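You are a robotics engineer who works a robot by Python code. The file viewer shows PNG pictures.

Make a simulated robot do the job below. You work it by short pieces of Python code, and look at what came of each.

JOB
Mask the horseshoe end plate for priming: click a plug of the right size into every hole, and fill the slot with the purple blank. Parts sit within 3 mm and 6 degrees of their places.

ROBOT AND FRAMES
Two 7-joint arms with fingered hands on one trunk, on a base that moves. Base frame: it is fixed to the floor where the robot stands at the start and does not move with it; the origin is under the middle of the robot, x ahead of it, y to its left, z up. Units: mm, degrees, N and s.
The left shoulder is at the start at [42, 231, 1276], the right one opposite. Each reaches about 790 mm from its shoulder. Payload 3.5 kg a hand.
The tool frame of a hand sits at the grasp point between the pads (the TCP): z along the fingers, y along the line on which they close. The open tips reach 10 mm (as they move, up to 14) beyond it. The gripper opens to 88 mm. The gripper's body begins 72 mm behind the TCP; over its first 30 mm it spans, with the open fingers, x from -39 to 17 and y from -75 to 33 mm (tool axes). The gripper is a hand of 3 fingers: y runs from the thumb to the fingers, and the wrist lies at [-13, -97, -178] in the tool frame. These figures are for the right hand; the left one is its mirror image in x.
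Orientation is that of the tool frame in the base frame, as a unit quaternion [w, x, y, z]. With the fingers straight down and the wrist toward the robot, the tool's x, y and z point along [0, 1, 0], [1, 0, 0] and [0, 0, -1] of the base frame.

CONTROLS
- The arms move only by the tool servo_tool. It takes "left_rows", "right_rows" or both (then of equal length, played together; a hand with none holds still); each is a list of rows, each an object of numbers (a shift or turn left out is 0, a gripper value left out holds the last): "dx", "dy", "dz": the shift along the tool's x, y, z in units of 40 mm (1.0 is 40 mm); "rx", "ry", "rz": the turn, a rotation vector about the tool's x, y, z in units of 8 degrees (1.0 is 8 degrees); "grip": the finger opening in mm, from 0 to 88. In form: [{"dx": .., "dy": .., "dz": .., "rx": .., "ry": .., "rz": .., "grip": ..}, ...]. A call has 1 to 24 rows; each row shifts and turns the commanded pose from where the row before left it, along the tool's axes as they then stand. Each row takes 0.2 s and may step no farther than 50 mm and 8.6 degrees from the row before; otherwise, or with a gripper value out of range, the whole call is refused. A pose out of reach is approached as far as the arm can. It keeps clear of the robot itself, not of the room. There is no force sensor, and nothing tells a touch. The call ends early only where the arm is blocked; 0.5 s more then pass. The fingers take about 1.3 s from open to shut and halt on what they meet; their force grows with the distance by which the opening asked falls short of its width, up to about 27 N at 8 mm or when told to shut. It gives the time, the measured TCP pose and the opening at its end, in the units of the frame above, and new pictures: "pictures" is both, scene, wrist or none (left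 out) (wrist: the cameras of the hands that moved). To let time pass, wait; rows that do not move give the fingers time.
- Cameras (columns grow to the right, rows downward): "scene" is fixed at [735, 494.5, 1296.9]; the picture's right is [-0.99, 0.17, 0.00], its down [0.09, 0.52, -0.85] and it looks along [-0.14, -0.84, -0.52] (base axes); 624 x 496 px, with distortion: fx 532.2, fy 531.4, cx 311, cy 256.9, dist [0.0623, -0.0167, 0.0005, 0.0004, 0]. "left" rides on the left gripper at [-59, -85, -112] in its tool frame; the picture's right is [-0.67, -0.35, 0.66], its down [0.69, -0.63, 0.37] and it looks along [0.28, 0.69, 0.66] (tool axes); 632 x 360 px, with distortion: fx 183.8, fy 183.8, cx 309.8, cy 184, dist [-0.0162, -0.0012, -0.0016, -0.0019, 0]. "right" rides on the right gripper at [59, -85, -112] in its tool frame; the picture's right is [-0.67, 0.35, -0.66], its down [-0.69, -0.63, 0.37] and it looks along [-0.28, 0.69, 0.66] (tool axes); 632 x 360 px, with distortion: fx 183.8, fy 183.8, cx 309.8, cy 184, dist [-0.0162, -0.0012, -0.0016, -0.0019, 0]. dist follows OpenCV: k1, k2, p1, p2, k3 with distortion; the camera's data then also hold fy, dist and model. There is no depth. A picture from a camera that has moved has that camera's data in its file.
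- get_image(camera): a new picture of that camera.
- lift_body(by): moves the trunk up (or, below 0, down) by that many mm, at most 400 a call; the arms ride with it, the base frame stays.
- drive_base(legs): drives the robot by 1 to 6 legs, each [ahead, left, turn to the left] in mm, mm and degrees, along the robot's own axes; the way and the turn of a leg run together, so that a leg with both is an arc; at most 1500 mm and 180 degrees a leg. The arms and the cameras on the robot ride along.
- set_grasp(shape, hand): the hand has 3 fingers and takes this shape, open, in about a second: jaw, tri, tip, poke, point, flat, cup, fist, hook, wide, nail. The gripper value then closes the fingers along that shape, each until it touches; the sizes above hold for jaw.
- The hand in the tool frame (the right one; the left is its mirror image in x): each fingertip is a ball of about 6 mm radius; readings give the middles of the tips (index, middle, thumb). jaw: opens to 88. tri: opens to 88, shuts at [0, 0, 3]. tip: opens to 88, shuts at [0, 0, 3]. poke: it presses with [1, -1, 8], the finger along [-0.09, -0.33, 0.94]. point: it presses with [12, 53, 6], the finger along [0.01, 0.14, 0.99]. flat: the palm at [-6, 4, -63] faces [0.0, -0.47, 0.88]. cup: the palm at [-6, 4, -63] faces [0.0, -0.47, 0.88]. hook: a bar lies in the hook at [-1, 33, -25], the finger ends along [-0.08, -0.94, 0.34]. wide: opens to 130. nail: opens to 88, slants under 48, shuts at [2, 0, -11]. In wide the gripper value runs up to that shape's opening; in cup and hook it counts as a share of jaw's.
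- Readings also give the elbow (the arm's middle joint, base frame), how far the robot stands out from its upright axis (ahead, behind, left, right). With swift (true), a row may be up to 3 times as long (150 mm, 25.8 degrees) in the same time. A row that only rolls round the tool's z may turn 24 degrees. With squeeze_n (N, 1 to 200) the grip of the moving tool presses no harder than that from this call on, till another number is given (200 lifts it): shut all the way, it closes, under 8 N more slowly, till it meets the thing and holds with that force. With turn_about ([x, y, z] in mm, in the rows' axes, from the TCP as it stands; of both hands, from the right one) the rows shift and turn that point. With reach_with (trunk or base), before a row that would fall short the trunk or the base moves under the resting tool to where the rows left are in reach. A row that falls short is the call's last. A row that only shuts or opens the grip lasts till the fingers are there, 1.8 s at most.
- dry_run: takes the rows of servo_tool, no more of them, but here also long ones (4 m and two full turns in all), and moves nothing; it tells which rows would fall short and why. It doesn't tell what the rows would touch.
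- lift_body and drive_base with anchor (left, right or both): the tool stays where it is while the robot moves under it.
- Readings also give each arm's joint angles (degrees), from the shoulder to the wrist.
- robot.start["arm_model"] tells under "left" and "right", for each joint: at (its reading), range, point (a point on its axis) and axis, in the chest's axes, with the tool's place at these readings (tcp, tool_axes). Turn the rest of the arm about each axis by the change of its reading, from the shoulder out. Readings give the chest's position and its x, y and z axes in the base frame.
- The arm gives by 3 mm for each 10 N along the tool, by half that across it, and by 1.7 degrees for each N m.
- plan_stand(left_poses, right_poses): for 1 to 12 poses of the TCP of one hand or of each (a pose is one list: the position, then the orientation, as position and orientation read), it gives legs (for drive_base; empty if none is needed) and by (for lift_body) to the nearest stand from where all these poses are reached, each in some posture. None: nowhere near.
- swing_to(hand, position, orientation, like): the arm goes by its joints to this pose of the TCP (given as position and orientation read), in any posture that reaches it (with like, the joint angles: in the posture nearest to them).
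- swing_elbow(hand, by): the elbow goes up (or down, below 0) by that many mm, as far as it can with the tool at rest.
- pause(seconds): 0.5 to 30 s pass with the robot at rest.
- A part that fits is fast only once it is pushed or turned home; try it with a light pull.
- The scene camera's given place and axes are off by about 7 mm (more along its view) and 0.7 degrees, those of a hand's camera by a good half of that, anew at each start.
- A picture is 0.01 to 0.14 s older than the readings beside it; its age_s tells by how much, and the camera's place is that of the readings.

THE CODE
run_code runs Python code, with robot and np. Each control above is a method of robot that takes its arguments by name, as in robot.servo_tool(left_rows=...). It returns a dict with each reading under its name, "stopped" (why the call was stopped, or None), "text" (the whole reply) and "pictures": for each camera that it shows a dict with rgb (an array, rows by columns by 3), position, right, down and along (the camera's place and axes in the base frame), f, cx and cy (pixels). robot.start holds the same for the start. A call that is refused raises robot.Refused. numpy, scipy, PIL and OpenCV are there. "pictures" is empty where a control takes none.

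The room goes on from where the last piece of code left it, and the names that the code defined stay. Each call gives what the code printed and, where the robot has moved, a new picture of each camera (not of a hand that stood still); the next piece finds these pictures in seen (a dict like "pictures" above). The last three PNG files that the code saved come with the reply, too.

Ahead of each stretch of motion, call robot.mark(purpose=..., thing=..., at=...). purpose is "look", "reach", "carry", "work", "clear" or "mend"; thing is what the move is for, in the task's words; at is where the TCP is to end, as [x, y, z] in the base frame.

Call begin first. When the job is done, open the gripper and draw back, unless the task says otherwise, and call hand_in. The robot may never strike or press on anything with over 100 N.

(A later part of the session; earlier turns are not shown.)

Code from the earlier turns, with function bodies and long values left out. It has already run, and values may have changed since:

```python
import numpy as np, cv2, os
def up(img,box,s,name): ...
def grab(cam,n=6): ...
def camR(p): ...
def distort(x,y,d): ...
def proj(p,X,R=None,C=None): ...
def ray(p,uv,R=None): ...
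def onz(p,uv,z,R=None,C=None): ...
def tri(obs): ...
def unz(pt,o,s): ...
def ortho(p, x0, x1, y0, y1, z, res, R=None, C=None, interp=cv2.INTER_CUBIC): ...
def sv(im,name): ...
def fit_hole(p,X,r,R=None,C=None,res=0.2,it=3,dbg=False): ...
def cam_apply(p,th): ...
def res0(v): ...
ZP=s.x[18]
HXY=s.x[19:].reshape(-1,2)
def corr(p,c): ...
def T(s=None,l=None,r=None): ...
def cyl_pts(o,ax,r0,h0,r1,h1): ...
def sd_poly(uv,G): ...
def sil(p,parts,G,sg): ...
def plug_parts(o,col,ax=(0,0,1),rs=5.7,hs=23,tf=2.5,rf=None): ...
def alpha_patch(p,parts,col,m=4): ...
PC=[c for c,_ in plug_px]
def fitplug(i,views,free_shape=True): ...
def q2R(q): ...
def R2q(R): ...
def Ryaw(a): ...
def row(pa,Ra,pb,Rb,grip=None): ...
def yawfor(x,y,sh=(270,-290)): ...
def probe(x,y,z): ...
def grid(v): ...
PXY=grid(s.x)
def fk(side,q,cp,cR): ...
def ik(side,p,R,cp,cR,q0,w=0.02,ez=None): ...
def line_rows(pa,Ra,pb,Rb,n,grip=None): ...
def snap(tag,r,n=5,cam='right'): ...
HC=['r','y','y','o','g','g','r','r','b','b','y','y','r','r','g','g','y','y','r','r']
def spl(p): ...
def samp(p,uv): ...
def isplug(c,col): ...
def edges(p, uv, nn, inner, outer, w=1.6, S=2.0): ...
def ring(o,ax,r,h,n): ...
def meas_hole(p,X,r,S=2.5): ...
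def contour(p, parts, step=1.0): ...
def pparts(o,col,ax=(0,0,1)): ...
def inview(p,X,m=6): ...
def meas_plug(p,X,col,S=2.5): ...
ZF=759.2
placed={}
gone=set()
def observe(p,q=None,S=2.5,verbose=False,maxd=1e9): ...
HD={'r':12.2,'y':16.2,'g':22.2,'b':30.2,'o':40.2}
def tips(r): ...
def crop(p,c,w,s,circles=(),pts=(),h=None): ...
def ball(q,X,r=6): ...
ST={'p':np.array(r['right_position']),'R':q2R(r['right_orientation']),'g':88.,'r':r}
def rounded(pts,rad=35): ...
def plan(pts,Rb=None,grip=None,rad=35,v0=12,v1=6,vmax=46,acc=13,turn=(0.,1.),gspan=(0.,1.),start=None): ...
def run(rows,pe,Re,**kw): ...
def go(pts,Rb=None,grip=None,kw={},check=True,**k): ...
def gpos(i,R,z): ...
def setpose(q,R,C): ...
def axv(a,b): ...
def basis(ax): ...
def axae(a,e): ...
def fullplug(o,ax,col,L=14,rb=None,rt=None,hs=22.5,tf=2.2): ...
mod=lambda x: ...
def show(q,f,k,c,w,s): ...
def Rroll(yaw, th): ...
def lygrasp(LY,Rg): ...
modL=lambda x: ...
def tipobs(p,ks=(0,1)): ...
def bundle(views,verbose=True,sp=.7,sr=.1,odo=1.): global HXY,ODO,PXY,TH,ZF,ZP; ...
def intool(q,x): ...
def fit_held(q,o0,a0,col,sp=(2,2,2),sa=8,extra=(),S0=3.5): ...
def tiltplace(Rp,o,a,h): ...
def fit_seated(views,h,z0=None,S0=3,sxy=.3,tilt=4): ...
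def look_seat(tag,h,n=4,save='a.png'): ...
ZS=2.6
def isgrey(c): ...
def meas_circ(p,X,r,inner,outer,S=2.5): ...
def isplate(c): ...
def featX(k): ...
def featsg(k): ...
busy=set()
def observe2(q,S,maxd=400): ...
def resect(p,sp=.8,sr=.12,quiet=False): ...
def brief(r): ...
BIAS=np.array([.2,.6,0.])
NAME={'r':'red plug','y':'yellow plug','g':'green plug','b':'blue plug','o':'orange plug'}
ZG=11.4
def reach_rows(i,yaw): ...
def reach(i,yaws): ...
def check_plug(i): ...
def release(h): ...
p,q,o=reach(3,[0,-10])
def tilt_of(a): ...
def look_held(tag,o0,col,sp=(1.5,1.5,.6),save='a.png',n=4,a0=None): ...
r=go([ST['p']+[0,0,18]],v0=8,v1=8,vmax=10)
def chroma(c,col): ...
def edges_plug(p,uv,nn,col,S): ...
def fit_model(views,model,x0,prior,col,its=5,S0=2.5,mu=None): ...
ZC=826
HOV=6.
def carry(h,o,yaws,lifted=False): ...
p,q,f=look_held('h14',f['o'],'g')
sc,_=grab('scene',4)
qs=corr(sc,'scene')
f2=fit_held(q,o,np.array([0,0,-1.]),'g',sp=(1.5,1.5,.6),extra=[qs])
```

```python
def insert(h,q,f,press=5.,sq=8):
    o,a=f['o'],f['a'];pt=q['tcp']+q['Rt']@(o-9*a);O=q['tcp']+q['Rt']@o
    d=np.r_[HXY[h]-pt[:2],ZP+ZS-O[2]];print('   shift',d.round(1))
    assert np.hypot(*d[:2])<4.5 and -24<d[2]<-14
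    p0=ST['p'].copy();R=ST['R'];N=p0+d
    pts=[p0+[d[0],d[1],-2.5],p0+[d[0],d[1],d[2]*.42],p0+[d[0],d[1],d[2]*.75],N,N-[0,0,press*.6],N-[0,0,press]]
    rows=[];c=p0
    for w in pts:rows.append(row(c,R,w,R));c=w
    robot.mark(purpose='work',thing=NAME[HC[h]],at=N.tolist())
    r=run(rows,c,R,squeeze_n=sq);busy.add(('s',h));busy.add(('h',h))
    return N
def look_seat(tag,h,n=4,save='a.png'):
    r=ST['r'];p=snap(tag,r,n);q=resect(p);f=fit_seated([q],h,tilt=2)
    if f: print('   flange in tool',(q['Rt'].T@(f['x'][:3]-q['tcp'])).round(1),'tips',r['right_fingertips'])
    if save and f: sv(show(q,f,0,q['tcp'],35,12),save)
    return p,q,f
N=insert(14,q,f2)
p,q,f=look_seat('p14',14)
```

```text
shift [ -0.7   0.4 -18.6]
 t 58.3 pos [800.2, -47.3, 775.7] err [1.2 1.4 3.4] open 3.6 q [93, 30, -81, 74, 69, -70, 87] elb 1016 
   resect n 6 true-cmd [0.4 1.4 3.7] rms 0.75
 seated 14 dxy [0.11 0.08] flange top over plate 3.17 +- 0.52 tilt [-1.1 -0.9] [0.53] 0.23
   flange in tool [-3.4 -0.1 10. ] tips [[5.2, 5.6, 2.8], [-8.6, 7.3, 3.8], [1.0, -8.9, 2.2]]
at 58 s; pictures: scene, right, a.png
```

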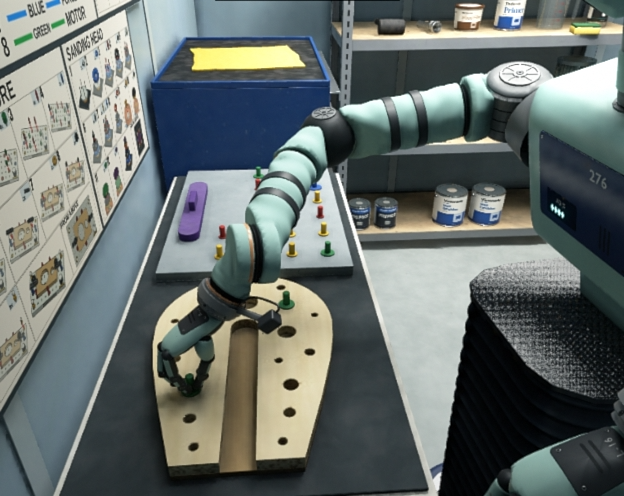

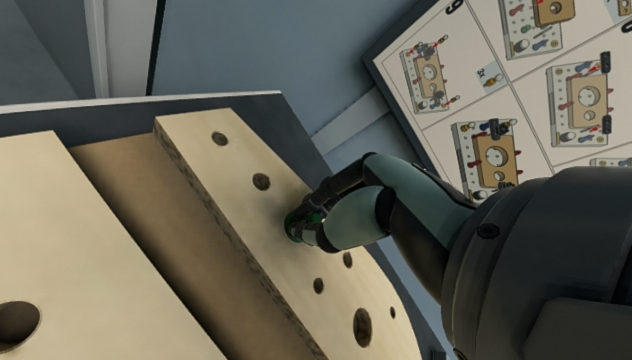

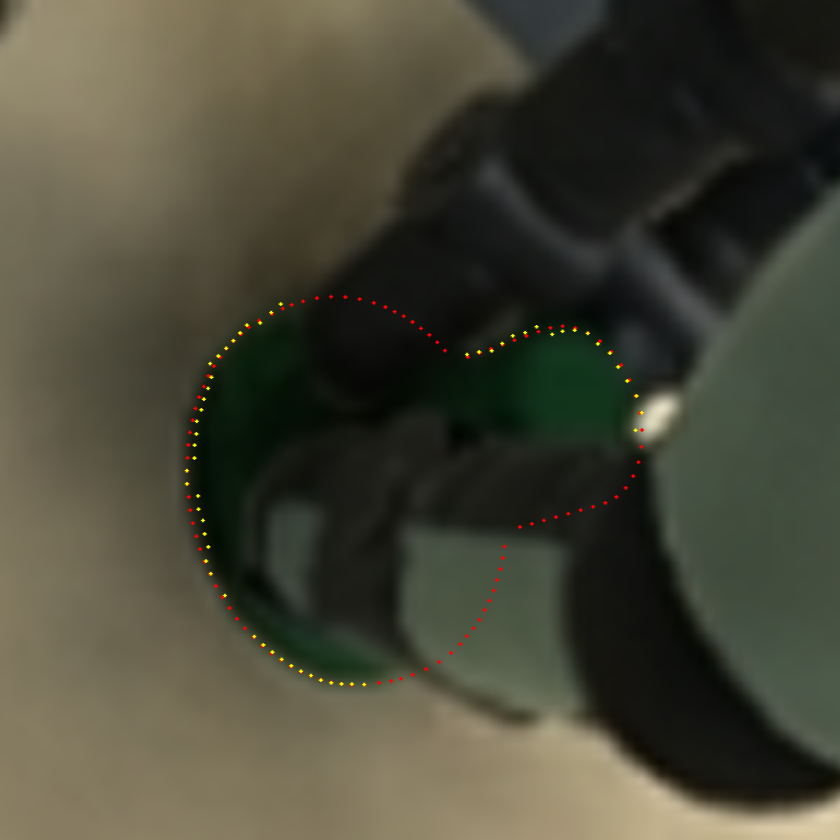

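```python
_edges_plug=edges_plug
def edges_plug(p,uv,nn,col,S):
    off,ok=edges(p,uv,nn,lambda c:isplug(c,col),lambda c:~isplug(c,col),S=S);wt=np.ones(len(uv))
    if p.get('dark') is not None:
        m=sd_poly(p['dark'],uv+nn*1.0)<.5
        if m.any():
            o2,k2,w2=_edges_plug(p,uv[m],nn[m],col,S);off[m],ok[m],wt[m]=o2,k2,w2
    return off,ok,wt
f=fit_seated([q],14,tilt=2)
def pull(h,up=7.):
    r=go([ST['p']+[0,0,up]],v0=3.5,v1=3.5,vmax=3.6,check=False)
    return look_seat('u%d'%h,h,save='b.png')
p,q,f=pull(14)
```

```text
seated 14 dxy [0.11 0.15] flange top over plate 2.89 +- 0.52 tilt [-0.3 -1.6] [0.49] 0.18
 t 59.0 pos [799.8, -47.1, 777.7] err [ 0.8  1.6 -1.6] open 3.1 q [93, 30, -81, 75, 70, -70, 87] elb 1017 
   resect n 6 true-cmd [ 0.9  1.  -1.9] rms 1.02
 seated 14 dxy [0.08 0.06] flange top over plate 2.93 +- 0.52 tilt [-0.6 -0.6] [0.56] 0.16
   flange in tool [-2.9 -0.5 11.7] tips [[6.0, 4.8, 2.6], [-9.3, 6.4, 2.5], [0.9, -9.1, 2.5]]
at 59 s; pictures: scene, b.png
```

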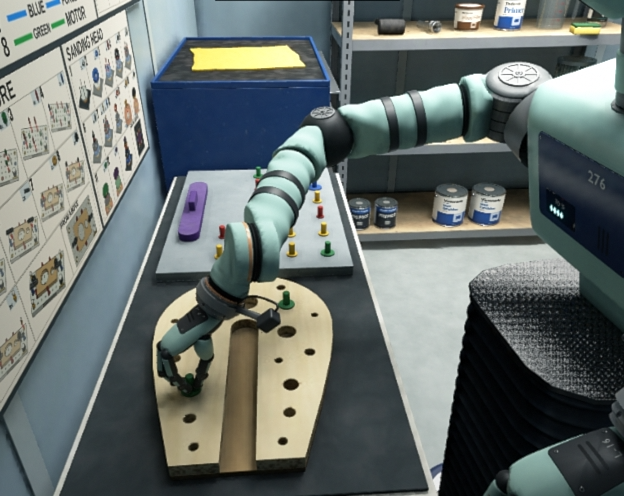

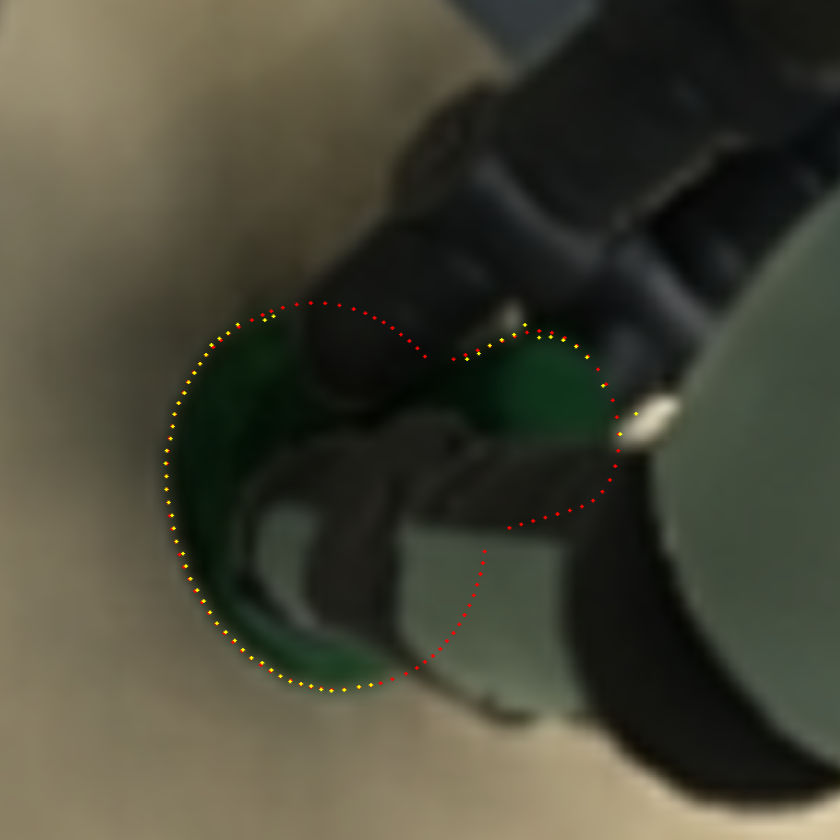

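```python
placed[14]=3;busy.clear()
def grasp(i,sq=6):
    r=run([dict(grip=0.)],ST['p'],ST['R'],squeeze_n=sq);print('   tips',r['right_fingertips'])
    gone.add(i)
    assert 1.5<r['right_opening']<11
def circum(t):
    t=np.array(t)[:,:2];A=2*(t[1:]-t[0]);b=(t[1:]**2).sum(1)-(t[0]**2).sum();c=np.linalg.solve(A,b);return c,np.linalg.norm(t[0]-c)
def hover_look(h,o,n=5):
    col=HC[h];busy.add(('h',h));p=snap('h%d'%h,ST['r'],n);q=resect(p);busy.clear()
    sc,_=grab('scene',3);spl(sc);qs=corr(sc,'scene');qs['wt']=.5
    rg=ring(np.r_[HXY[h],ZP],(0,0,1),HD[col]/2,0,24);q['dark']=proj(q,rg);qs['dark']=proj(qs,rg)
    c,rad=circum(ST['r']['right_fingertips']);o0=np.r_[c,o[2]]
    up_=np.array([0,0,-1.])
    f1=fit_held(q,o0,up_,col,sp=(1.2,1.2,.5),sa=3,S0=3);f=fit_held(q,o0,up_,col,sp=(1.2,1.2,.5),sa=3,extra=[qs],S0=3)
    for g in (f1,f):
        if g: print('   held',g['o'].round(1),'tilt',tilt_of(g['a']),'tip pt',(g['o']-9*g['a'])[:2].round(1),np.round(g['frac'],2),round(g['rms'],2))
    print('   fingers centre',c.round(1),round(rad,1))
    if f: sv(np.hstack([show(q,f,0,q['tcp']+[0,0,-12],30,11),show(qs,f,1,q['tcp']+[0,0,-15],20,16.5)]),'a.png')
    return p,q,f
p,q,f=release(14)
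p,q,o=reach(1,[0,-10])
assert np.abs(o-[-1.6,.3,11.6]).max()<2.0
grasp(1)
carry(18,np.r_[-2.3,0,o[2]],[15,20,25])
p,q,f=hover_look(18,o)
```

```text
t 60.4 pos [799.1, -49.2, 779.5] err [ 0.1 -0.5  0.2] open 24.4 q [93, 30, -81, 75, 70, -70, 87] elb 1017 
 seated 14 dxy [0.15 0.17] flange top over plate 2.68 +- 0.36 tilt [-0.6  0. ] [0.67] 0.12
 t 64.3 pos [741.2, -481.5, 770.8] err [ 1.   2.  -1.1] open 24.7 q [71, 87, -77, 92, 79, -38, 48] elb 1072 
   resect n 4 true-cmd [ 1.8  1.7 -0.4] rms 1.55
   plug in tool [-2.7 -0.9 11. ] vs map [ 0. -0.] 0.79 tips [[6.3, 18.7, 3.1], [-9.0, 19.1, 3.7], [0.4, -19.6, 3.0]]
 t 65.6 pos [741.5, -481.5, 770.7] err [ 1.3  2.  -1.2] open 5.2 q [71, 87, -77, 92, 79, -38, 48] elb 1072 
   tips [[4.7, 6.1, 4.2], [-9.1, 10.3, 3.0], [0.1, -10.8, 2.7]]
 t 70.4 pos [795.8, 47.2, 794.0] err [ 0.7  0.4 -1. ] open 3.1 q [98, 14, -79, 58, 73, -70, 80] elb 1020 
   resect n 4 true-cmd [ 0.3  0.8 -0.1] rms 0.58
   held [-3.9  1.7 11.1] tilt [-3.6  0.7] tip pt [-3.3  1.6] [0.45] 0.13
   held [-4.   1.9 11.3] tilt [-3.9  1.2] tip pt [-3.4  1.7] [0.45 0.6 ] 0.2
   fingers centre [-4.3  1.8] 9.7
at 70 s; pictures: scene, right, a.png
```

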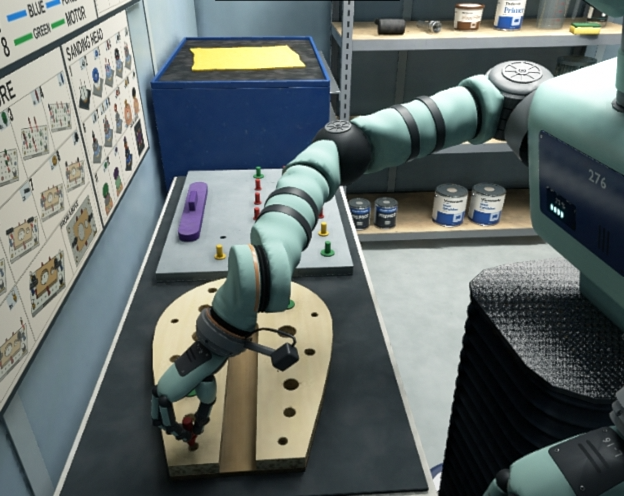

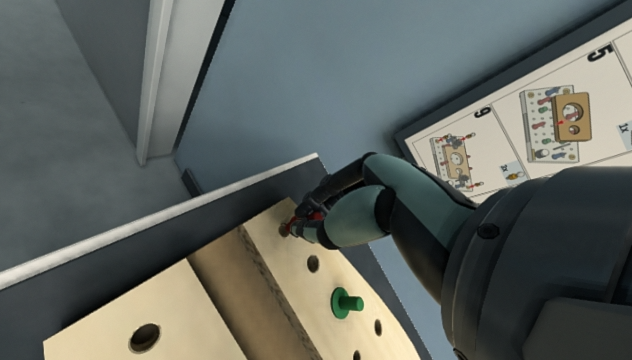

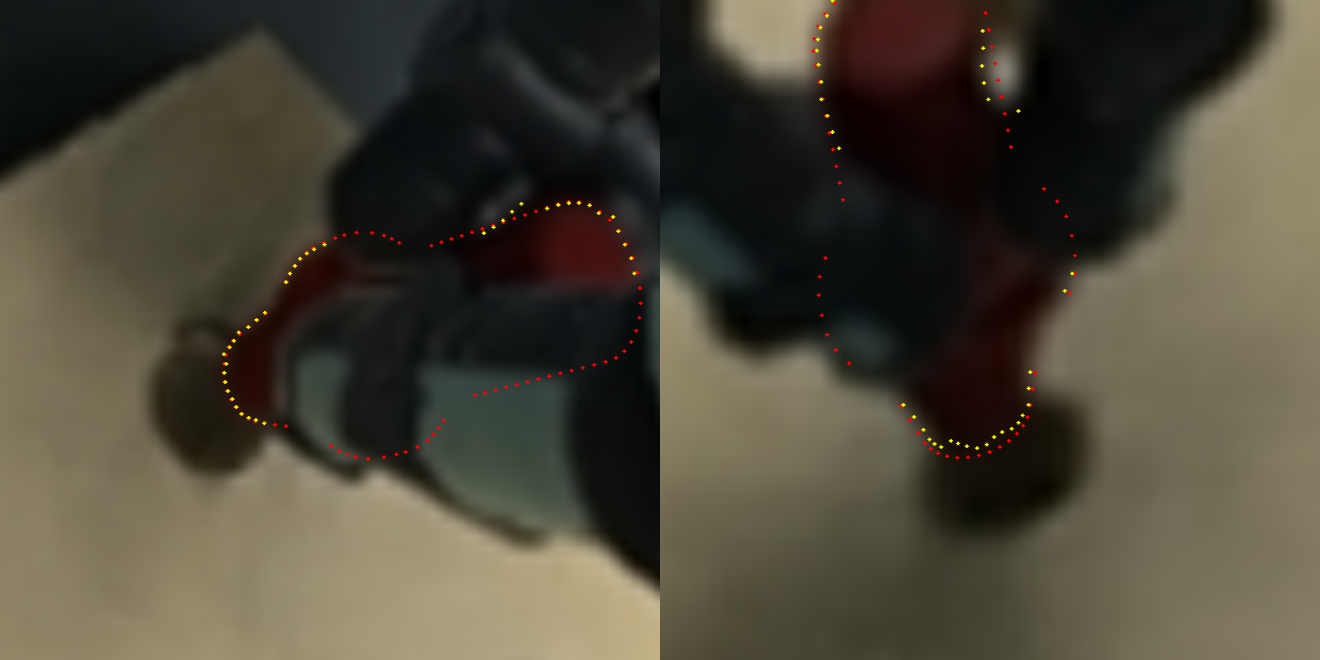

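```python
print(ST['r']['right_fingertips'])
N=insert(18,q,f)
p,q,f=look_seat('p18',18)
assert f['h']<3.8
p,q,f=pull(18)
```

```text
[[4.2, 6.5, 2.4], [-9.8, 9.8, 4.1], [0.3, -6.8, 2.4]]
   shift [ -2.    0.4 -18.1]
 t 71.7 pos [794.0, 48.7, 775.7] err [1.  1.5 3.8] open 4.1 q [96, 13, -80, 57, 70, -67, 80] elb 1010 
   resect n 3 true-cmd [0.5 1.7 3.2] rms 0.71
 seated 18 dxy [0.02 0.12] flange top over plate 2.44 +- 0.57 tilt [-0.1 -1.5] [0.17] 0.22
   flange in tool [-4.1  1.2  9.7] tips [[4.2, 6.5, 2.4], [-9.8, 8.9, 2.9], [0.0, -7.1, 1.8]]
 t 72.4 pos [794.5, 48.7, 777.4] err [ 1.5  1.5 -1.5] open 4.1 q [96, 13, -80, 57, 71, -68, 80] elb 1009 
   resect n 3 true-cmd [ 0.9  1.8 -2.3] rms 0.9
 seated 18 dxy [0.02 0.1 ] flange top over plate 2.91 +- 0.52 tilt [-0.2 -0.5] [0.24] 0.19
   flange in tool [-4.2  0.9 10.8] tips [[4.2, 6.5, 2.4], [-9.8, 8.9, 2.9], [0.0, -7.1, 1.8]]
at 72 s; pictures: scene, right, a.png, b.png
```

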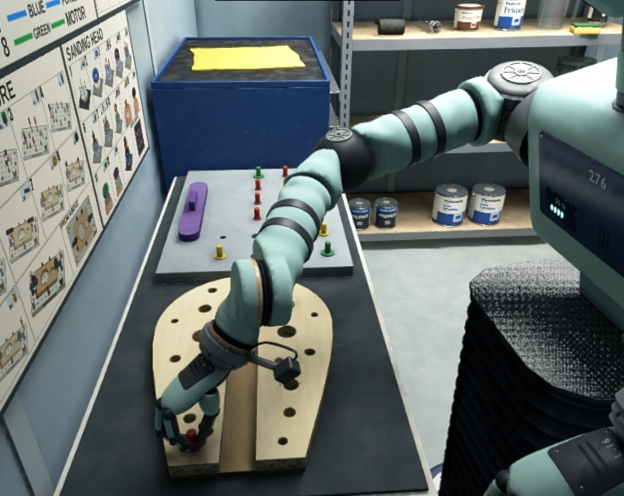

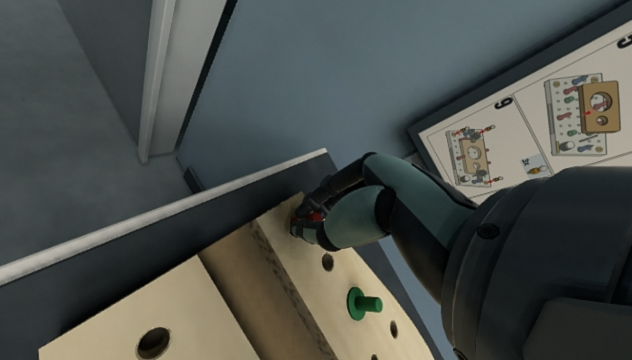

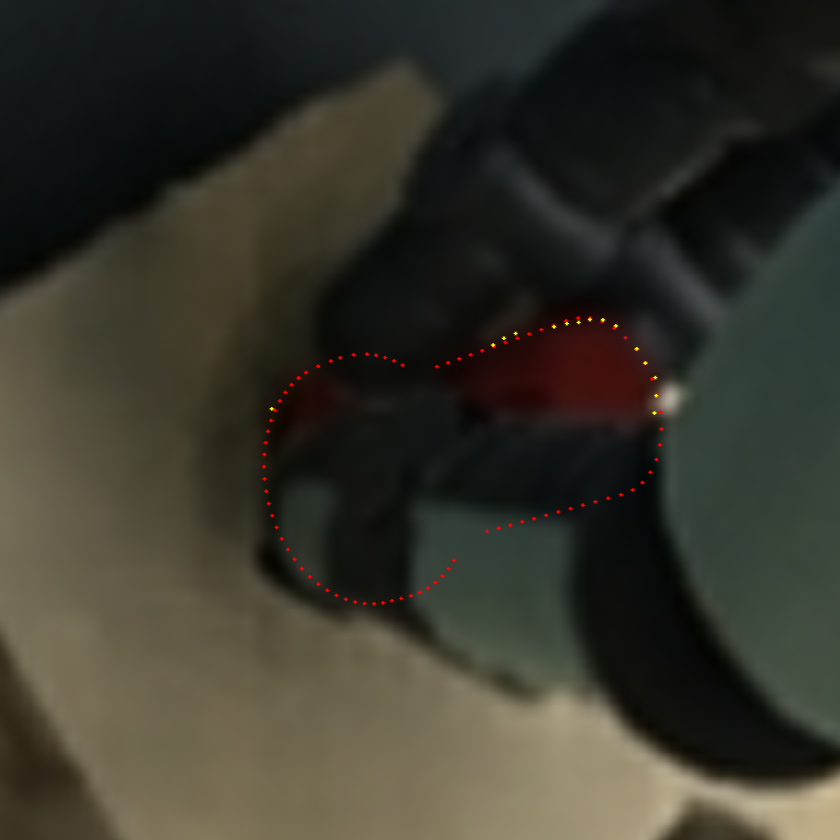

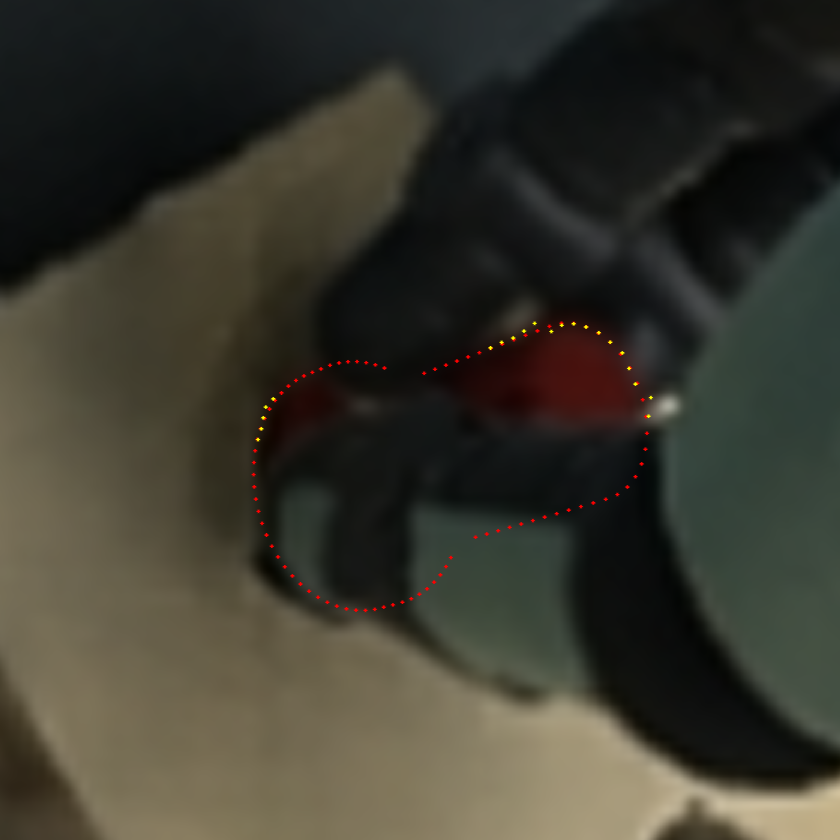

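```python
GO=np.array([-.9,.3,0]);BIAS=np.array([.8,1.1,0.])
def grasp(i,o,sq=5):
    e=o-np.r_[GO[:2],ZG];assert np.abs(e).max()<4,e
    rows=[];R=ST['R'];pe=ST['p'].copy();o=o.copy()
    if abs(e[0])>.6 or abs(e[1])>1.3 or abs(e[2])>1.1:
        pe=pe+R@e;rows.append(row(ST['p'],R,pe,R));print('   trim',e.round(1));o-=e
    r=run(rows+[dict(grip=0.)],pe,R,squeeze_n=sq);c,rad=circum(r['right_fingertips']);print('   tips',r['right_fingertips'],'centre',c.round(1),round(rad,1))
    gone.add(i)
    assert 1.5<r['right_opening']<12 and 9<rad<13
    return np.r_[c[0]*.5-.8,c[1]*.5+.3,o[2]]
LOG={}
def place(i,h,o):
    p,q,f=hover_look(h,o)
    assert f is not None and f['frac'][0]>.3 and np.abs(tilt_of(f['a'])).max()<8
    z0=q['off'][2];N=insert(h,q,f)
    p,q,f=look_seat('p%d'%h,h,save=None);g1=q['off'][2]-z0;h1=f['h'] if f else None
    assert h1 is None or h1<4.0,'not down'
    p,q,f=pull(h);g2=q['off'][2]-z0;h2=f['h'] if f else None
    print('   == hole',h,'press give',round(g1,1),'pull give',round(g2,1),'heights',h1 and round(h1,1),h2 and round(h2,1))
    LOG[h]=(g1,g2,h1,h2)
    assert g2<-1.0 and (h2 is None or h2<3.9),'pull test doubtful'
    placed[h]=i;busy.clear()
    p,q,f=release(h);LOG[h]+=(f['h'],);assert f['h']<3.6
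placed[18]=1;busy.clear()
p,q,f=release(18)
p,q,o=reach(4,[-5,-15,5])
o=grasp(4,o)
carry(19,o,[10,15,5,20])
place(4,19,o)
```

```text
t 73.8 pos [794.5, 47.7, 779.0] err [1.5 0.5 0.1] open 23.6 q [96, 13, -79, 57, 71, -68, 80] elb 1011 
 seated 18 dxy [ 0.07 -0.07] flange top over plate 2.81 +- 0.38 tilt [-0.6  0.4] [0.8] 0.14
 t 78.4 pos [663.4, -555.9, 772.3] err [1.7 0.9 0.4] open 24.4 q [65, 102, -82, 100, 78, -26, 46] elb 1112 
   resect n 9 true-cmd [2.8 0.7 0.6] rms 1.01
   plug in tool [-0.5 -1.7 12. ] vs map [0.  0.3] 0.82 tips [[5.4, 19.6, 4.1], [-8.5, 19.1, 3.6], [0.2, -20.0, 2.7]]
   trim [ 0.4 -2.   0.6]
 t 79.9 pos [661.2, -556.4, 771.0] err [ 1.4 -0.2 -0.3] open 1.1 q [65, 102, -82, 100, 77, -25, 46] elb 1111 
   tips [[5.6, 8.3, 3.3], [-9.7, 6.8, 3.6], [-0.6, -9.5, 3.4]] centre [-1.4  0.8] 10.3
Traceback (most recent call last):
  File "code49", line 28, in <module>
    o=grasp(4,o)
  File "code49", line 10, in grasp
    assert 1.5<r['right_opening']<12 and 9<rad<13
           ^^^^^^^^^^^^^^^^^^^^^^^^^^^^^^^^^^^^^^
AssertionError
at 80 s; pictures: scene, right
```

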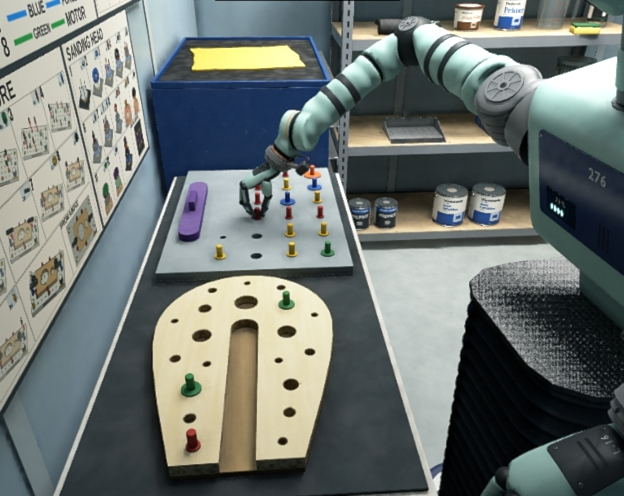

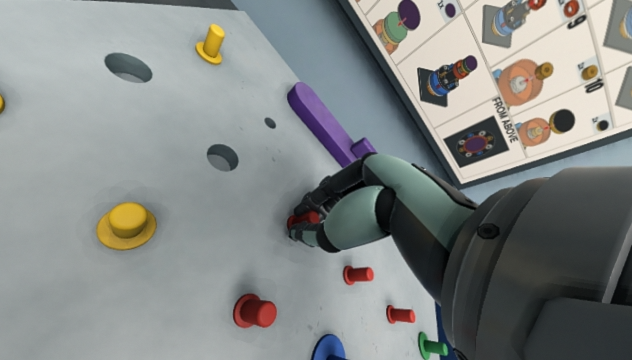

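```python
def grasp(i,o,sq=5):
    e=o-np.r_[GO[:2],ZG];assert np.abs(e).max()<4,e
    rows=[];R=ST['R'];pe=ST['p'].copy();o=o.copy()
    if abs(e[0])>.6 or abs(e[1])>1.3 or abs(e[2])>1.1:
        pe=pe+R@e;rows.append(row(ST['p'],R,pe,R));print('   trim',e.round(1));o-=e
    r=run(rows+[dict(grip=0.)],pe,R,squeeze_n=sq);c,rad=circum(r['right_fingertips']);print('   tips',r['right_fingertips'],'centre',c.round(1),round(rad,1))
    gone.add(i)
    assert 9<rad<13 and r['right_fingertips'][2][1]<-6
    return np.r_[c[0]*.5-.8,c[1]*.5+.3,o[2]]
o=np.array([-1.5,.7,11.4])
carry(19,o,[10,15,5,20])
place(4,19,o)
```

```text
t 85.0 pos [686.2, 56.3, 794.6] err [-0.5 -0.4 -0.8] open 0.8 q [98, 19, -82, 88, 73, -91, 114] elb 1024 
   resect n 6 true-cmd [-1.5 -0.1  0.1] rms 0.56
   held [-1.9  0.3 11.6] tilt [4.  2.2] tip pt [-2.6 -0. ] [0.37] 0.23
   held [-2.   0.2 11.6] tilt [4.8 2.2] tip pt [-2.7 -0.1] [0.39 0.63] 0.23
   fingers centre [-1.3  1.1] 9.5
   shift [  2.9   2.5 -18.4]
 t 86.5 pos [688.6, 58.8, 777.3] err [-1.  -0.3  5.3] open 0.7 q [96, 17, -83, 84, 70, -88, 113] elb 1013 
   resect n 5 true-cmd [-1.1 -0.   4.7] rms 0.73
 seated 19 dxy [0.05 0.16] flange top over plate 2.95 +- 0.49 tilt [ 0.7 -0.4] [0.22] 0.19
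   flange in tool [-2.6 -0.4 10.8] tips [[5.8, 5.8, 3.6], [-10.4, 6.3, 2.6], [-0.4, -8.3, 2.9]]
 t 87.1 pos [689.7, 59.2, 777.5] err [ 0.1  0.1 -1.5] open 0.4 q [96, 17, -83, 84, 70, -89, 113] elb 1012 
   resect n 5 true-cmd [-0.6  0.1 -1.4] rms 0.55
 seated 19 dxy [0.02 0.05] flange top over plate 2.92 +- 0.49 tilt [1. 0.] [0.27] 0.25
   flange in tool [-2.7 -1.  11.8] tips [[5.8, 5.8, 3.6], [-10.4, 6.3, 2.6], [-1.2, -10.1, 3.1]]
   == hole 19 press give 4.6 pull give -1.5 heights 3.0 2.9
 t 88.6 pos [690.3, 59.2, 778.6] err [ 0.7  0.1 -0.4] open 25.4 q [96, 17, -83, 85, 70, -89, 113] elb 1016 
 seated 19 dxy [0.26 0.45] flange top over plate 2.83 +- 0.41 tilt [-0.2  0.1] [0.76] 0.13
at 89 s; pictures: scene, right, a.png, b.png
```

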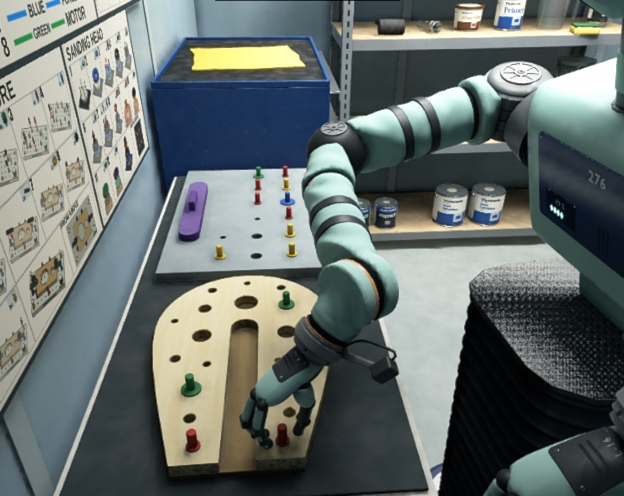

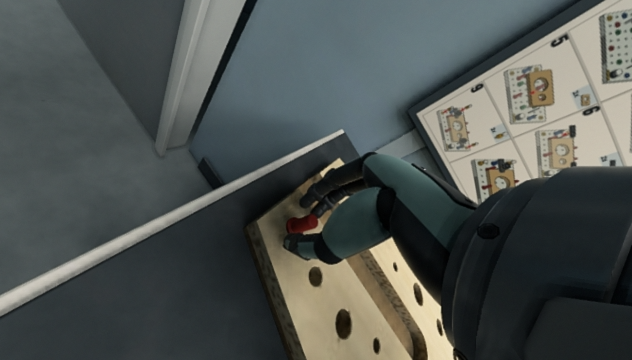

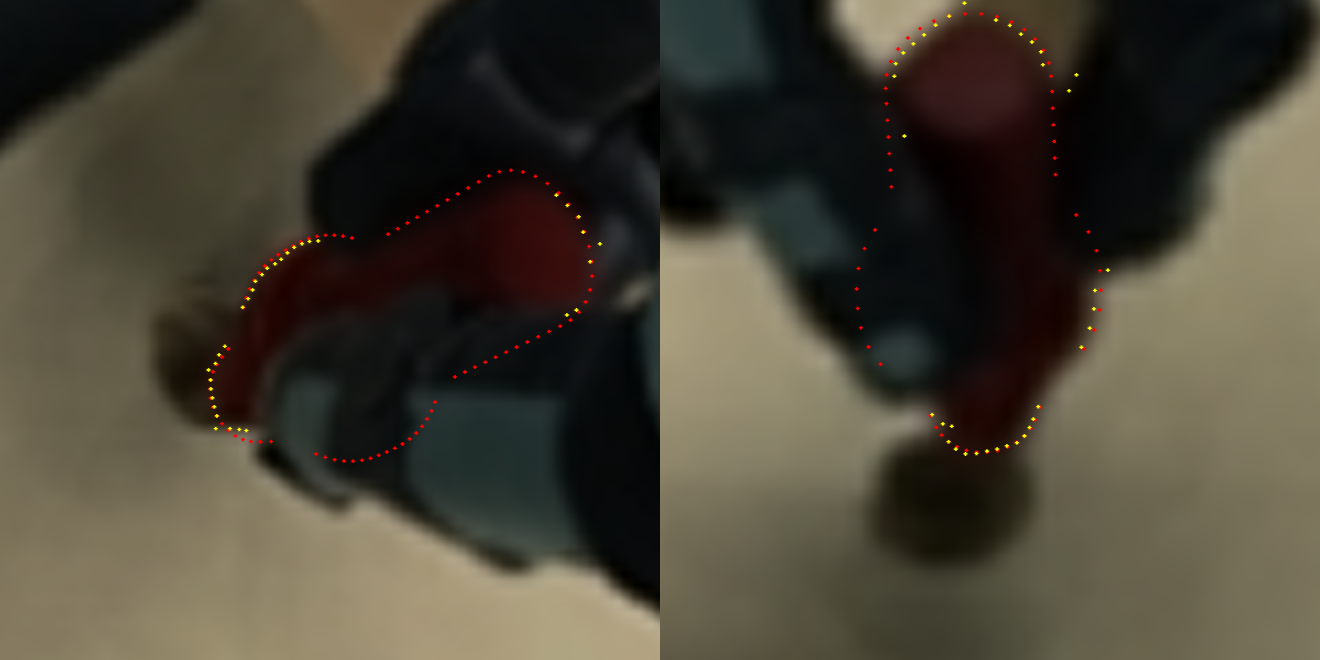

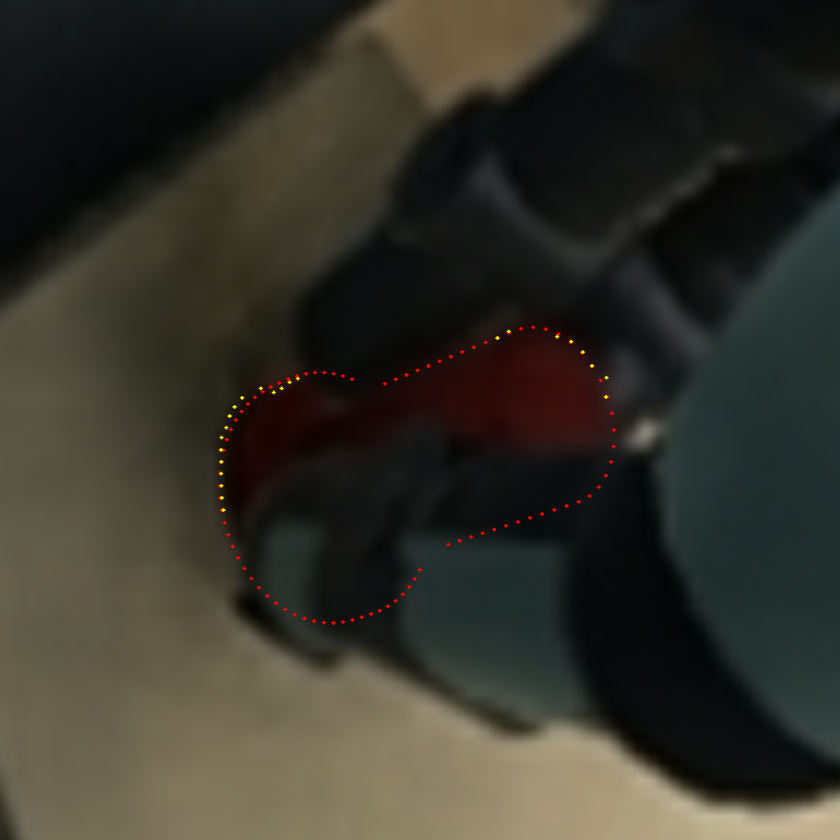

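```python
OFFS=[([680,-396],[.3,.4,.3]),([663,-35],[.2,-.2,0]),([625,-272],[.2,-.5,-.5]),([645,-218],[.3,.5,-.3]),([671,-476],[1.4,.8,.6]),([799,-47],[.6,1.6,.4]),([741,-482],[1.8,1.7,-.4]),([795,47],[.3,.8,-.1]),([663,-556],[2.8,.7,.6]),([686,56],[-1.5,-.1,.1])]
def bias_at(xy):
    P_=np.array([a for a,b in OFFS],float);B=np.array([b for a,b in OFFS],float);w=np.exp(-.5*(np.linalg.norm(P_-xy[:2],axis=1)/80)**2)
    return (w@B+.25*B.mean(0))/(w.sum()+.25)
def reach_rows(i,yaw):
    Rb=Ryaw(yaw);G=np.r_[PXY[i],ZF+ZG]-Rb@GO-bias_at(PXY[i]);a=ST['p']
    return plan([np.r_[a[:2],820],np.r_[G[:2],818],G],Rb,rad=[22,22],v0=12,v1=6,vmax=48,turn=(.1,.9))
def check_plug(i):
    p=snap('r%d'%i,ST['r'],4);q=resect(p);m=meas_plug(q,np.r_[PXY[i],ZF],PC[i]);OFFS.append((ST['p'][:2].tolist(),q['off'].tolist()))
    o=q['Rt'].T@(m['X']-q['tcp']);print('   plug in tool',o.round(1),'vs map',(m['X'][:2]-PXY[i]).round(1),round(m['frac'],2))
    return p,q,o
def carry(h,o,yaws):
    a=ST['p']
    for yaw in yaws:
        Rb=Ryaw(yaw);hv=np.r_[HXY[h],ZP+15.1+HOV]-Rb@o-bias_at(HXY[h])
        rows,pe,Re=plan([np.r_[a[:2],ZC+4],np.r_[hv[:2],ZC],hv],Rb,rad=[27,20],v0=7,v1=6,acc=11,vmax=46,turn=(.12,.9))
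        t=robot.dry_run(right_rows=rows)['text'] if len(rows)<=24 else 'too long'
        if 'every row' in t:break
        print('yaw',yaw,t[:200])
    else: raise RuntimeError('no yaw')
    robot.mark(purpose='carry',thing=NAME[HC[h]],at=(hv-[0,0,12.5+HOV]).tolist())
    r=run(rows,pe,Re);assert not r['stopped']
def finish(i,h,q,f):
    assert f is not None and f['frac'][0]>.28 and np.abs(tilt_of(f['a'])).max()<8
    OFFS.append((ST['p'][:2].tolist(),q['off'].tolist()))
    z0=q['off'][2];N=insert(h,q,f)
    p,q,f=look_seat('p%d'%h,h,save=None);g1=q['off'][2]-z0;h1=f['h'] if f else None
    assert h1 is None or h1<4.0,'not down'
    p,q,f=pull(h,7.5);g2=q['off'][2]-z0;h2=f['h'] if f else None
    print('   == hole',h,'press give',round(g1,1),'pull give',round(g2,1),'heights',h1 and round(h1,1),h2 and round(h2,1))
    LOG[h]=(g1,g2,h1,h2)
    assert g2<-1.0 and (h2 is None or h2<3.9),'pull test doubtful'
    placed[h]=i;busy.clear()
    p,q,f=release(h);LOG[h]+=(f['h'],);assert f['h']<3.6
p,q,o=reach(0,[0,-10,5])
o=grasp(0,o)
carry(16,o,[12,18,22])
p,q,f=hover_look(16,o)
```

```text
t 92.6 pos [748.5, -402.7, 772.2] err [0.2 2.4 0.4] open 25.1 q [74, 81, -78, 99, 69, -48, 68] elb 1060 
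   resect n 7 true-cmd [0.9 1.9 0.2] rms 1.23
   plug in tool [-1.5  0.2 11.5] vs map [-0.3  0.3] 0.8
   trim [-0.6 -0.1  0.1]
 t 94.1 pos [748.6, -402.5, 772.1] err [0.4 3.2 0.3] open 5.0 q [74, 81, -78, 99, 69, -48, 68] elb 1060 
   tips [[5.3, 7.0, 4.1], [-9.5, 7.2, 2.9], [0.4, -10.6, 2.1]] centre [-2.2 -0.4] 10.5
 t 97.6 pos [802.2, 2.9, 795.7] err [1.7 2.5 0.4] open 3.8 q [96, 22, -80, 66, 73, -71, 84] elb 1024 
   resect n 6 true-cmd [ 1.1  2.5 -0.1] rms 0.66
   held [-2.8 -1.2 11.4] tilt [-2.5 -0.8] tip pt [-2.4 -1.1] [0.35] 0.19
   held [-3.  -0.8 11.7] tilt [-2.7 -0.8] tip pt [-2.5 -0.7] [0.33 0.68] 0.24
   fingers centre [-2.6 -1.5] 10.0
at 98 s; pictures: scene, right, a.png
```

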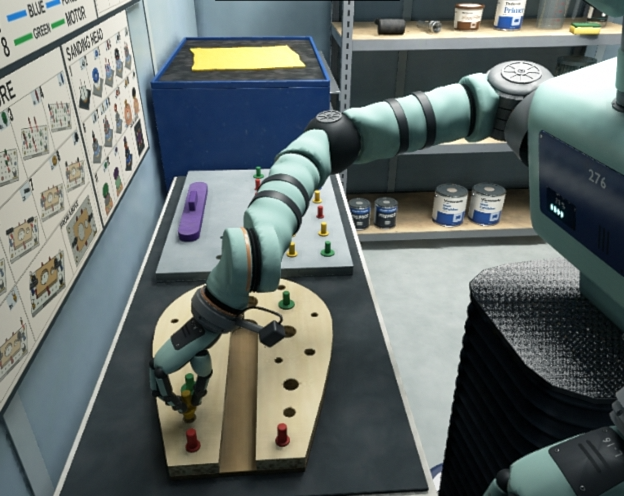

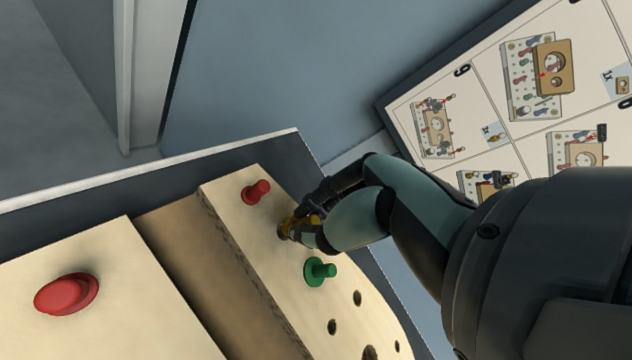

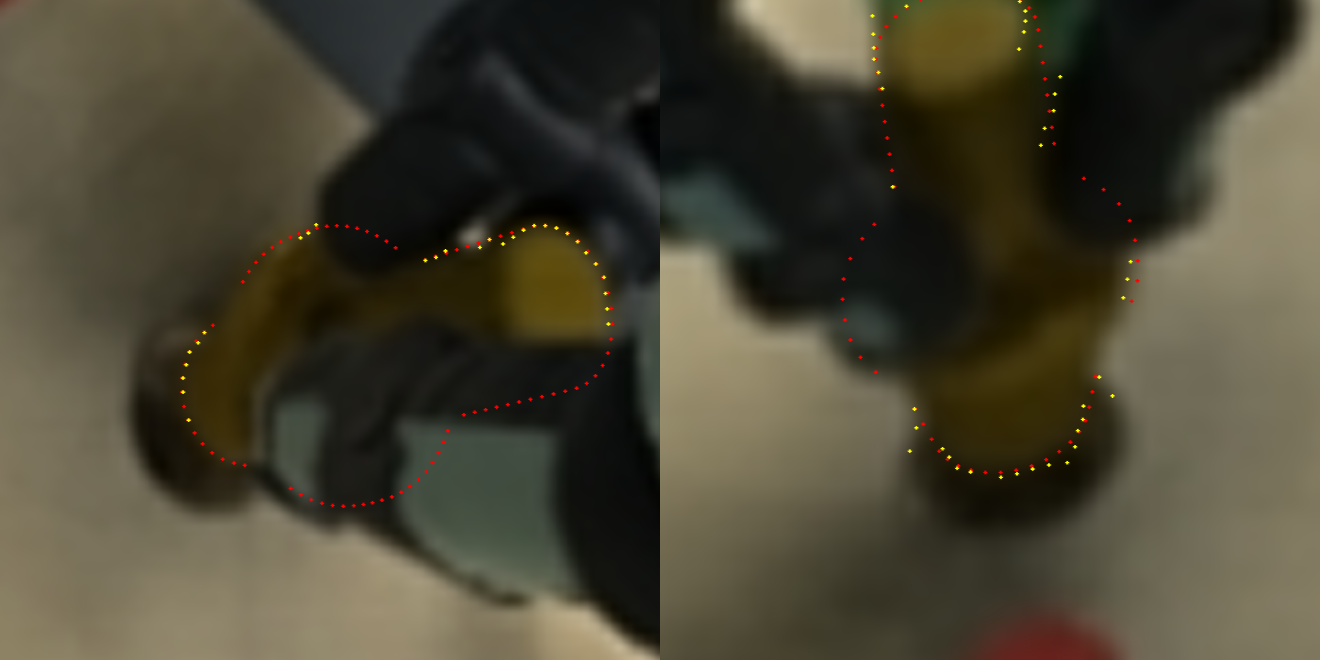

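```python
def edges(p,uv,nn,inner,outer,w=1.6,S=2.0):
    t=np.arange(-S-w,S+w+.01,.2);pr=samp(p,uv[:,None]+t[None,:,None]*nn[:,None]);k=int(round(w/.2))
    Hh,Ww=p['rgb'].shape[:2]
    ci,co=pr[:,:-2*k],pr[:,2*k:];tt=t[k:-k]
    k2=3;gr=np.linalg.norm(pr[:,k+k2:len(t)-k+k2]-pr[:,k-k2:len(t)-k-k2],axis=-1)
    val=inner(ci)&outer(co)
    sc=gr*val*np.exp(-.5*(tt/(S*1.5))**2);j=sc.argmax(1);ar=np.arange(len(uv));ok=(sc[ar,j]>10)&(j>0)&(j<len(tt)-1)
    off=np.zeros(len(uv))
    for i in np.where(ok)[0]:
        seg=pr[i,j[i]:j[i]+2*k+1];a,b=seg[0],seg[-1];u=(seg-a)@(b-a)/((b-a)@(b-a))
        cr=np.where((u[:-1]<.5)&(u[1:]>=.5))[0]
        if len(cr)==0: ok[i]=False;continue
        c=cr[np.abs(cr-k).argmin()];off[i]=tt[j[i]]+(c-k+(.5-u[c])/(u[c+1]-u[c]))*.2
        if abs(c-k)>3.5: ok[i]=False
    ok&=(uv[:,0]>4)&(uv[:,0]<Ww-5)&(uv[:,1]>4)&(uv[:,1]<Hh-5)
    return off,ok
def cycle(i,h,y1,y2):
    print('--- plug',i,PC[i],'-> hole',h);assert PC[i]==HC[h] and i not in gone and h not in placed
    p,q,o=reach(i,y1);o=grasp(i,o);carry(h,o,y2);p,q,f=hover_look(h,o);finish(i,h,q,f)
finish(0,16,q,f)
cycle(8,17,[5,10,0,15],[8,12,16])
```

```text
shift [ -0.2  -0.8 -17.9]
 t 99.1 pos [802.4, 2.7, 775.9] err [2.1 3.1 3.6] open 3.6 q [94, 20, -80, 64, 70, -69, 83] elb 1013 
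   resect n 6 true-cmd [0.7 3.1 3.6] rms 0.93
 seated 16 dxy [0.07 0.12] flange top over plate 2.57 +- 0.49 tilt [-0.1  0.5] [0.45] 0.26
   flange in tool [-3.1 -0.4 10.5] tips [[4.6, 4.7, 2.9], [-10.2, 7.2, 3.0], [0.5, -10.2, 1.7]]
 t 100.0 pos [802.0, 2.0, 777.1] err [ 1.7  2.4 -2.7] open 2.7 q [95, 21, -80, 65, 71, -70, 83] elb 1014 
   resect n 6 true-cmd [ 1.1  3.4 -2.4] rms 0.9
 seated 16 dxy [0.05 0.14] flange top over plate 2.4 +- 0.49 tilt [ 0.  -1.2] [0.48] 0.17
   flange in tool [-3.3 -0.8 12.1] tips [[4.6, 4.7, 2.9], [-9.1, 6.0, 4.7], [0.5, -10.2, 1.7]]
   == hole 16 press give 3.8 pull give -2.3 heights 2.6 2.4
 t 102.0 pos [802.0, -0.6, 780.0] err [ 1.7 -0.2  0.2] open 25.7 q [95, 21, -80, 65, 71, -70, 83] elb 1017 
 seated 16 dxy [0.13 0.38] flange top over plate 2.16 +- 0.4 tilt [ 0.4 -0.7] [0.79] 0.2
--- plug 8 y -> hole 17
 t 105.7 pos [609.9, -388.9, 773.3] err [0.8 1.2 1.5] open 25.8 q [66, 99, -80, 130, 48, -46, 87] elb 1100 
   resect n 13 true-cmd [0.3 0.7 0.1] rms 0.72
   plug in tool [-1.1  0.6 11.4] vs map [-0.1 -0.1] 0.83
 t 107.4 pos [610.3, -388.6, 773.4] err [1.2 1.5 1.6] open 1.9 q [66, 99, -80, 130, 48, -46, 87] elb 1101 
   tips [[5.9, 8.5, 4.7], [-9.5, 8.3, 3.8], [0.2, -8.0, 2.6]] centre [-1.7  1.9] 10.1
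 t 111.4 pos [673.7, 14.8, 795.2] err [ 1.2  1.2 -0.1] open 2.0 q [96, 26, -82, 98, 73, -95, 120] elb 1025 
   resect n 6 true-cmd [1.1 1.6 0. ] rms 0.73
   held [-1.8  0.5 11.3] tilt [-0.5  2.1] tip pt [-1.7  0.2] [0.42] 0.23
   held [-2.1  1.3 12.1] tilt [-1.   2.2] tip pt [-1.9  0.9] [0.43 0.44] 0.28
   fingers centre [-2.4  1.5] 9.8
   shift [ -1.   -0.9 -17.7]
 t 112.8 pos [673.2, 14.2, 775.4] err [1.8 1.4 2.9] open 3.0 q [94, 25, -84, 97, 70, -93, 120] elb 1016 
   resect n 4 true-cmd [0.5 1.4 3.7] rms 0.5
 seated 17 dxy [0.14 0.28] flange top over plate 2.78 +- 0.48 tilt [-1.  -1.1] [0.44] 0.2
   flange in tool [-1.5  1.7 10.6] tips [[4.6, 8.0, 2.9], [-8.7, 7.8, 2.7], [0.2, -8.0, 2.6]]
 t 113.9 pos [671.6, 13.1, 781.4] err [0.2 0.3 1.4] open 2.8 q [95, 26, -84, 98, 70, -93, 120] elb 1019 
   resect n 5 true-cmd [0.  0.1 0.4] rms 0.54
 seated 17 dxy [-0.12 -0.29] flange top over plate 6.29 +- 0.5 tilt [-1.4 -2.7] [0.45] 0.3
   flange in tool [-0.8  2.1 11.3] tips [[4.7, 8.3, 4.0], [-8.6, 9.3, 2.9], [0.2, -8.0, 2.6]]
   == hole 17 press give 3.7 pull give 0.4 heights 2.8 6.3
Traceback (most recent call last):
  File "code52", line 22, in <module>
    cycle(8,17,[5,10,0,15],[8,12,16])
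    ~~~~~^^^^^^^^^^^^^^^^^^^^^^^^^^^^
  File "code52", line 20, in cycle
    p,q,o=reach(i,y1);o=grasp(i,o);carry(h,o,y2);p,q,f=hover_look(h,o);finish(i,h,q,f)
                                                                       ~~~~~~^^^^^^^^^
  File "code51", line 33, in finish
    assert g2<-1.0 and (h2 is None or h2<3.9),'pull test doubtful'
           ^^^^^^^^^^^^^^^^^^^^^^^^^^^^^^^^^^
AssertionError: pull test doubtful
at 114 s; pictures: scene, right, a.png, b.png
```

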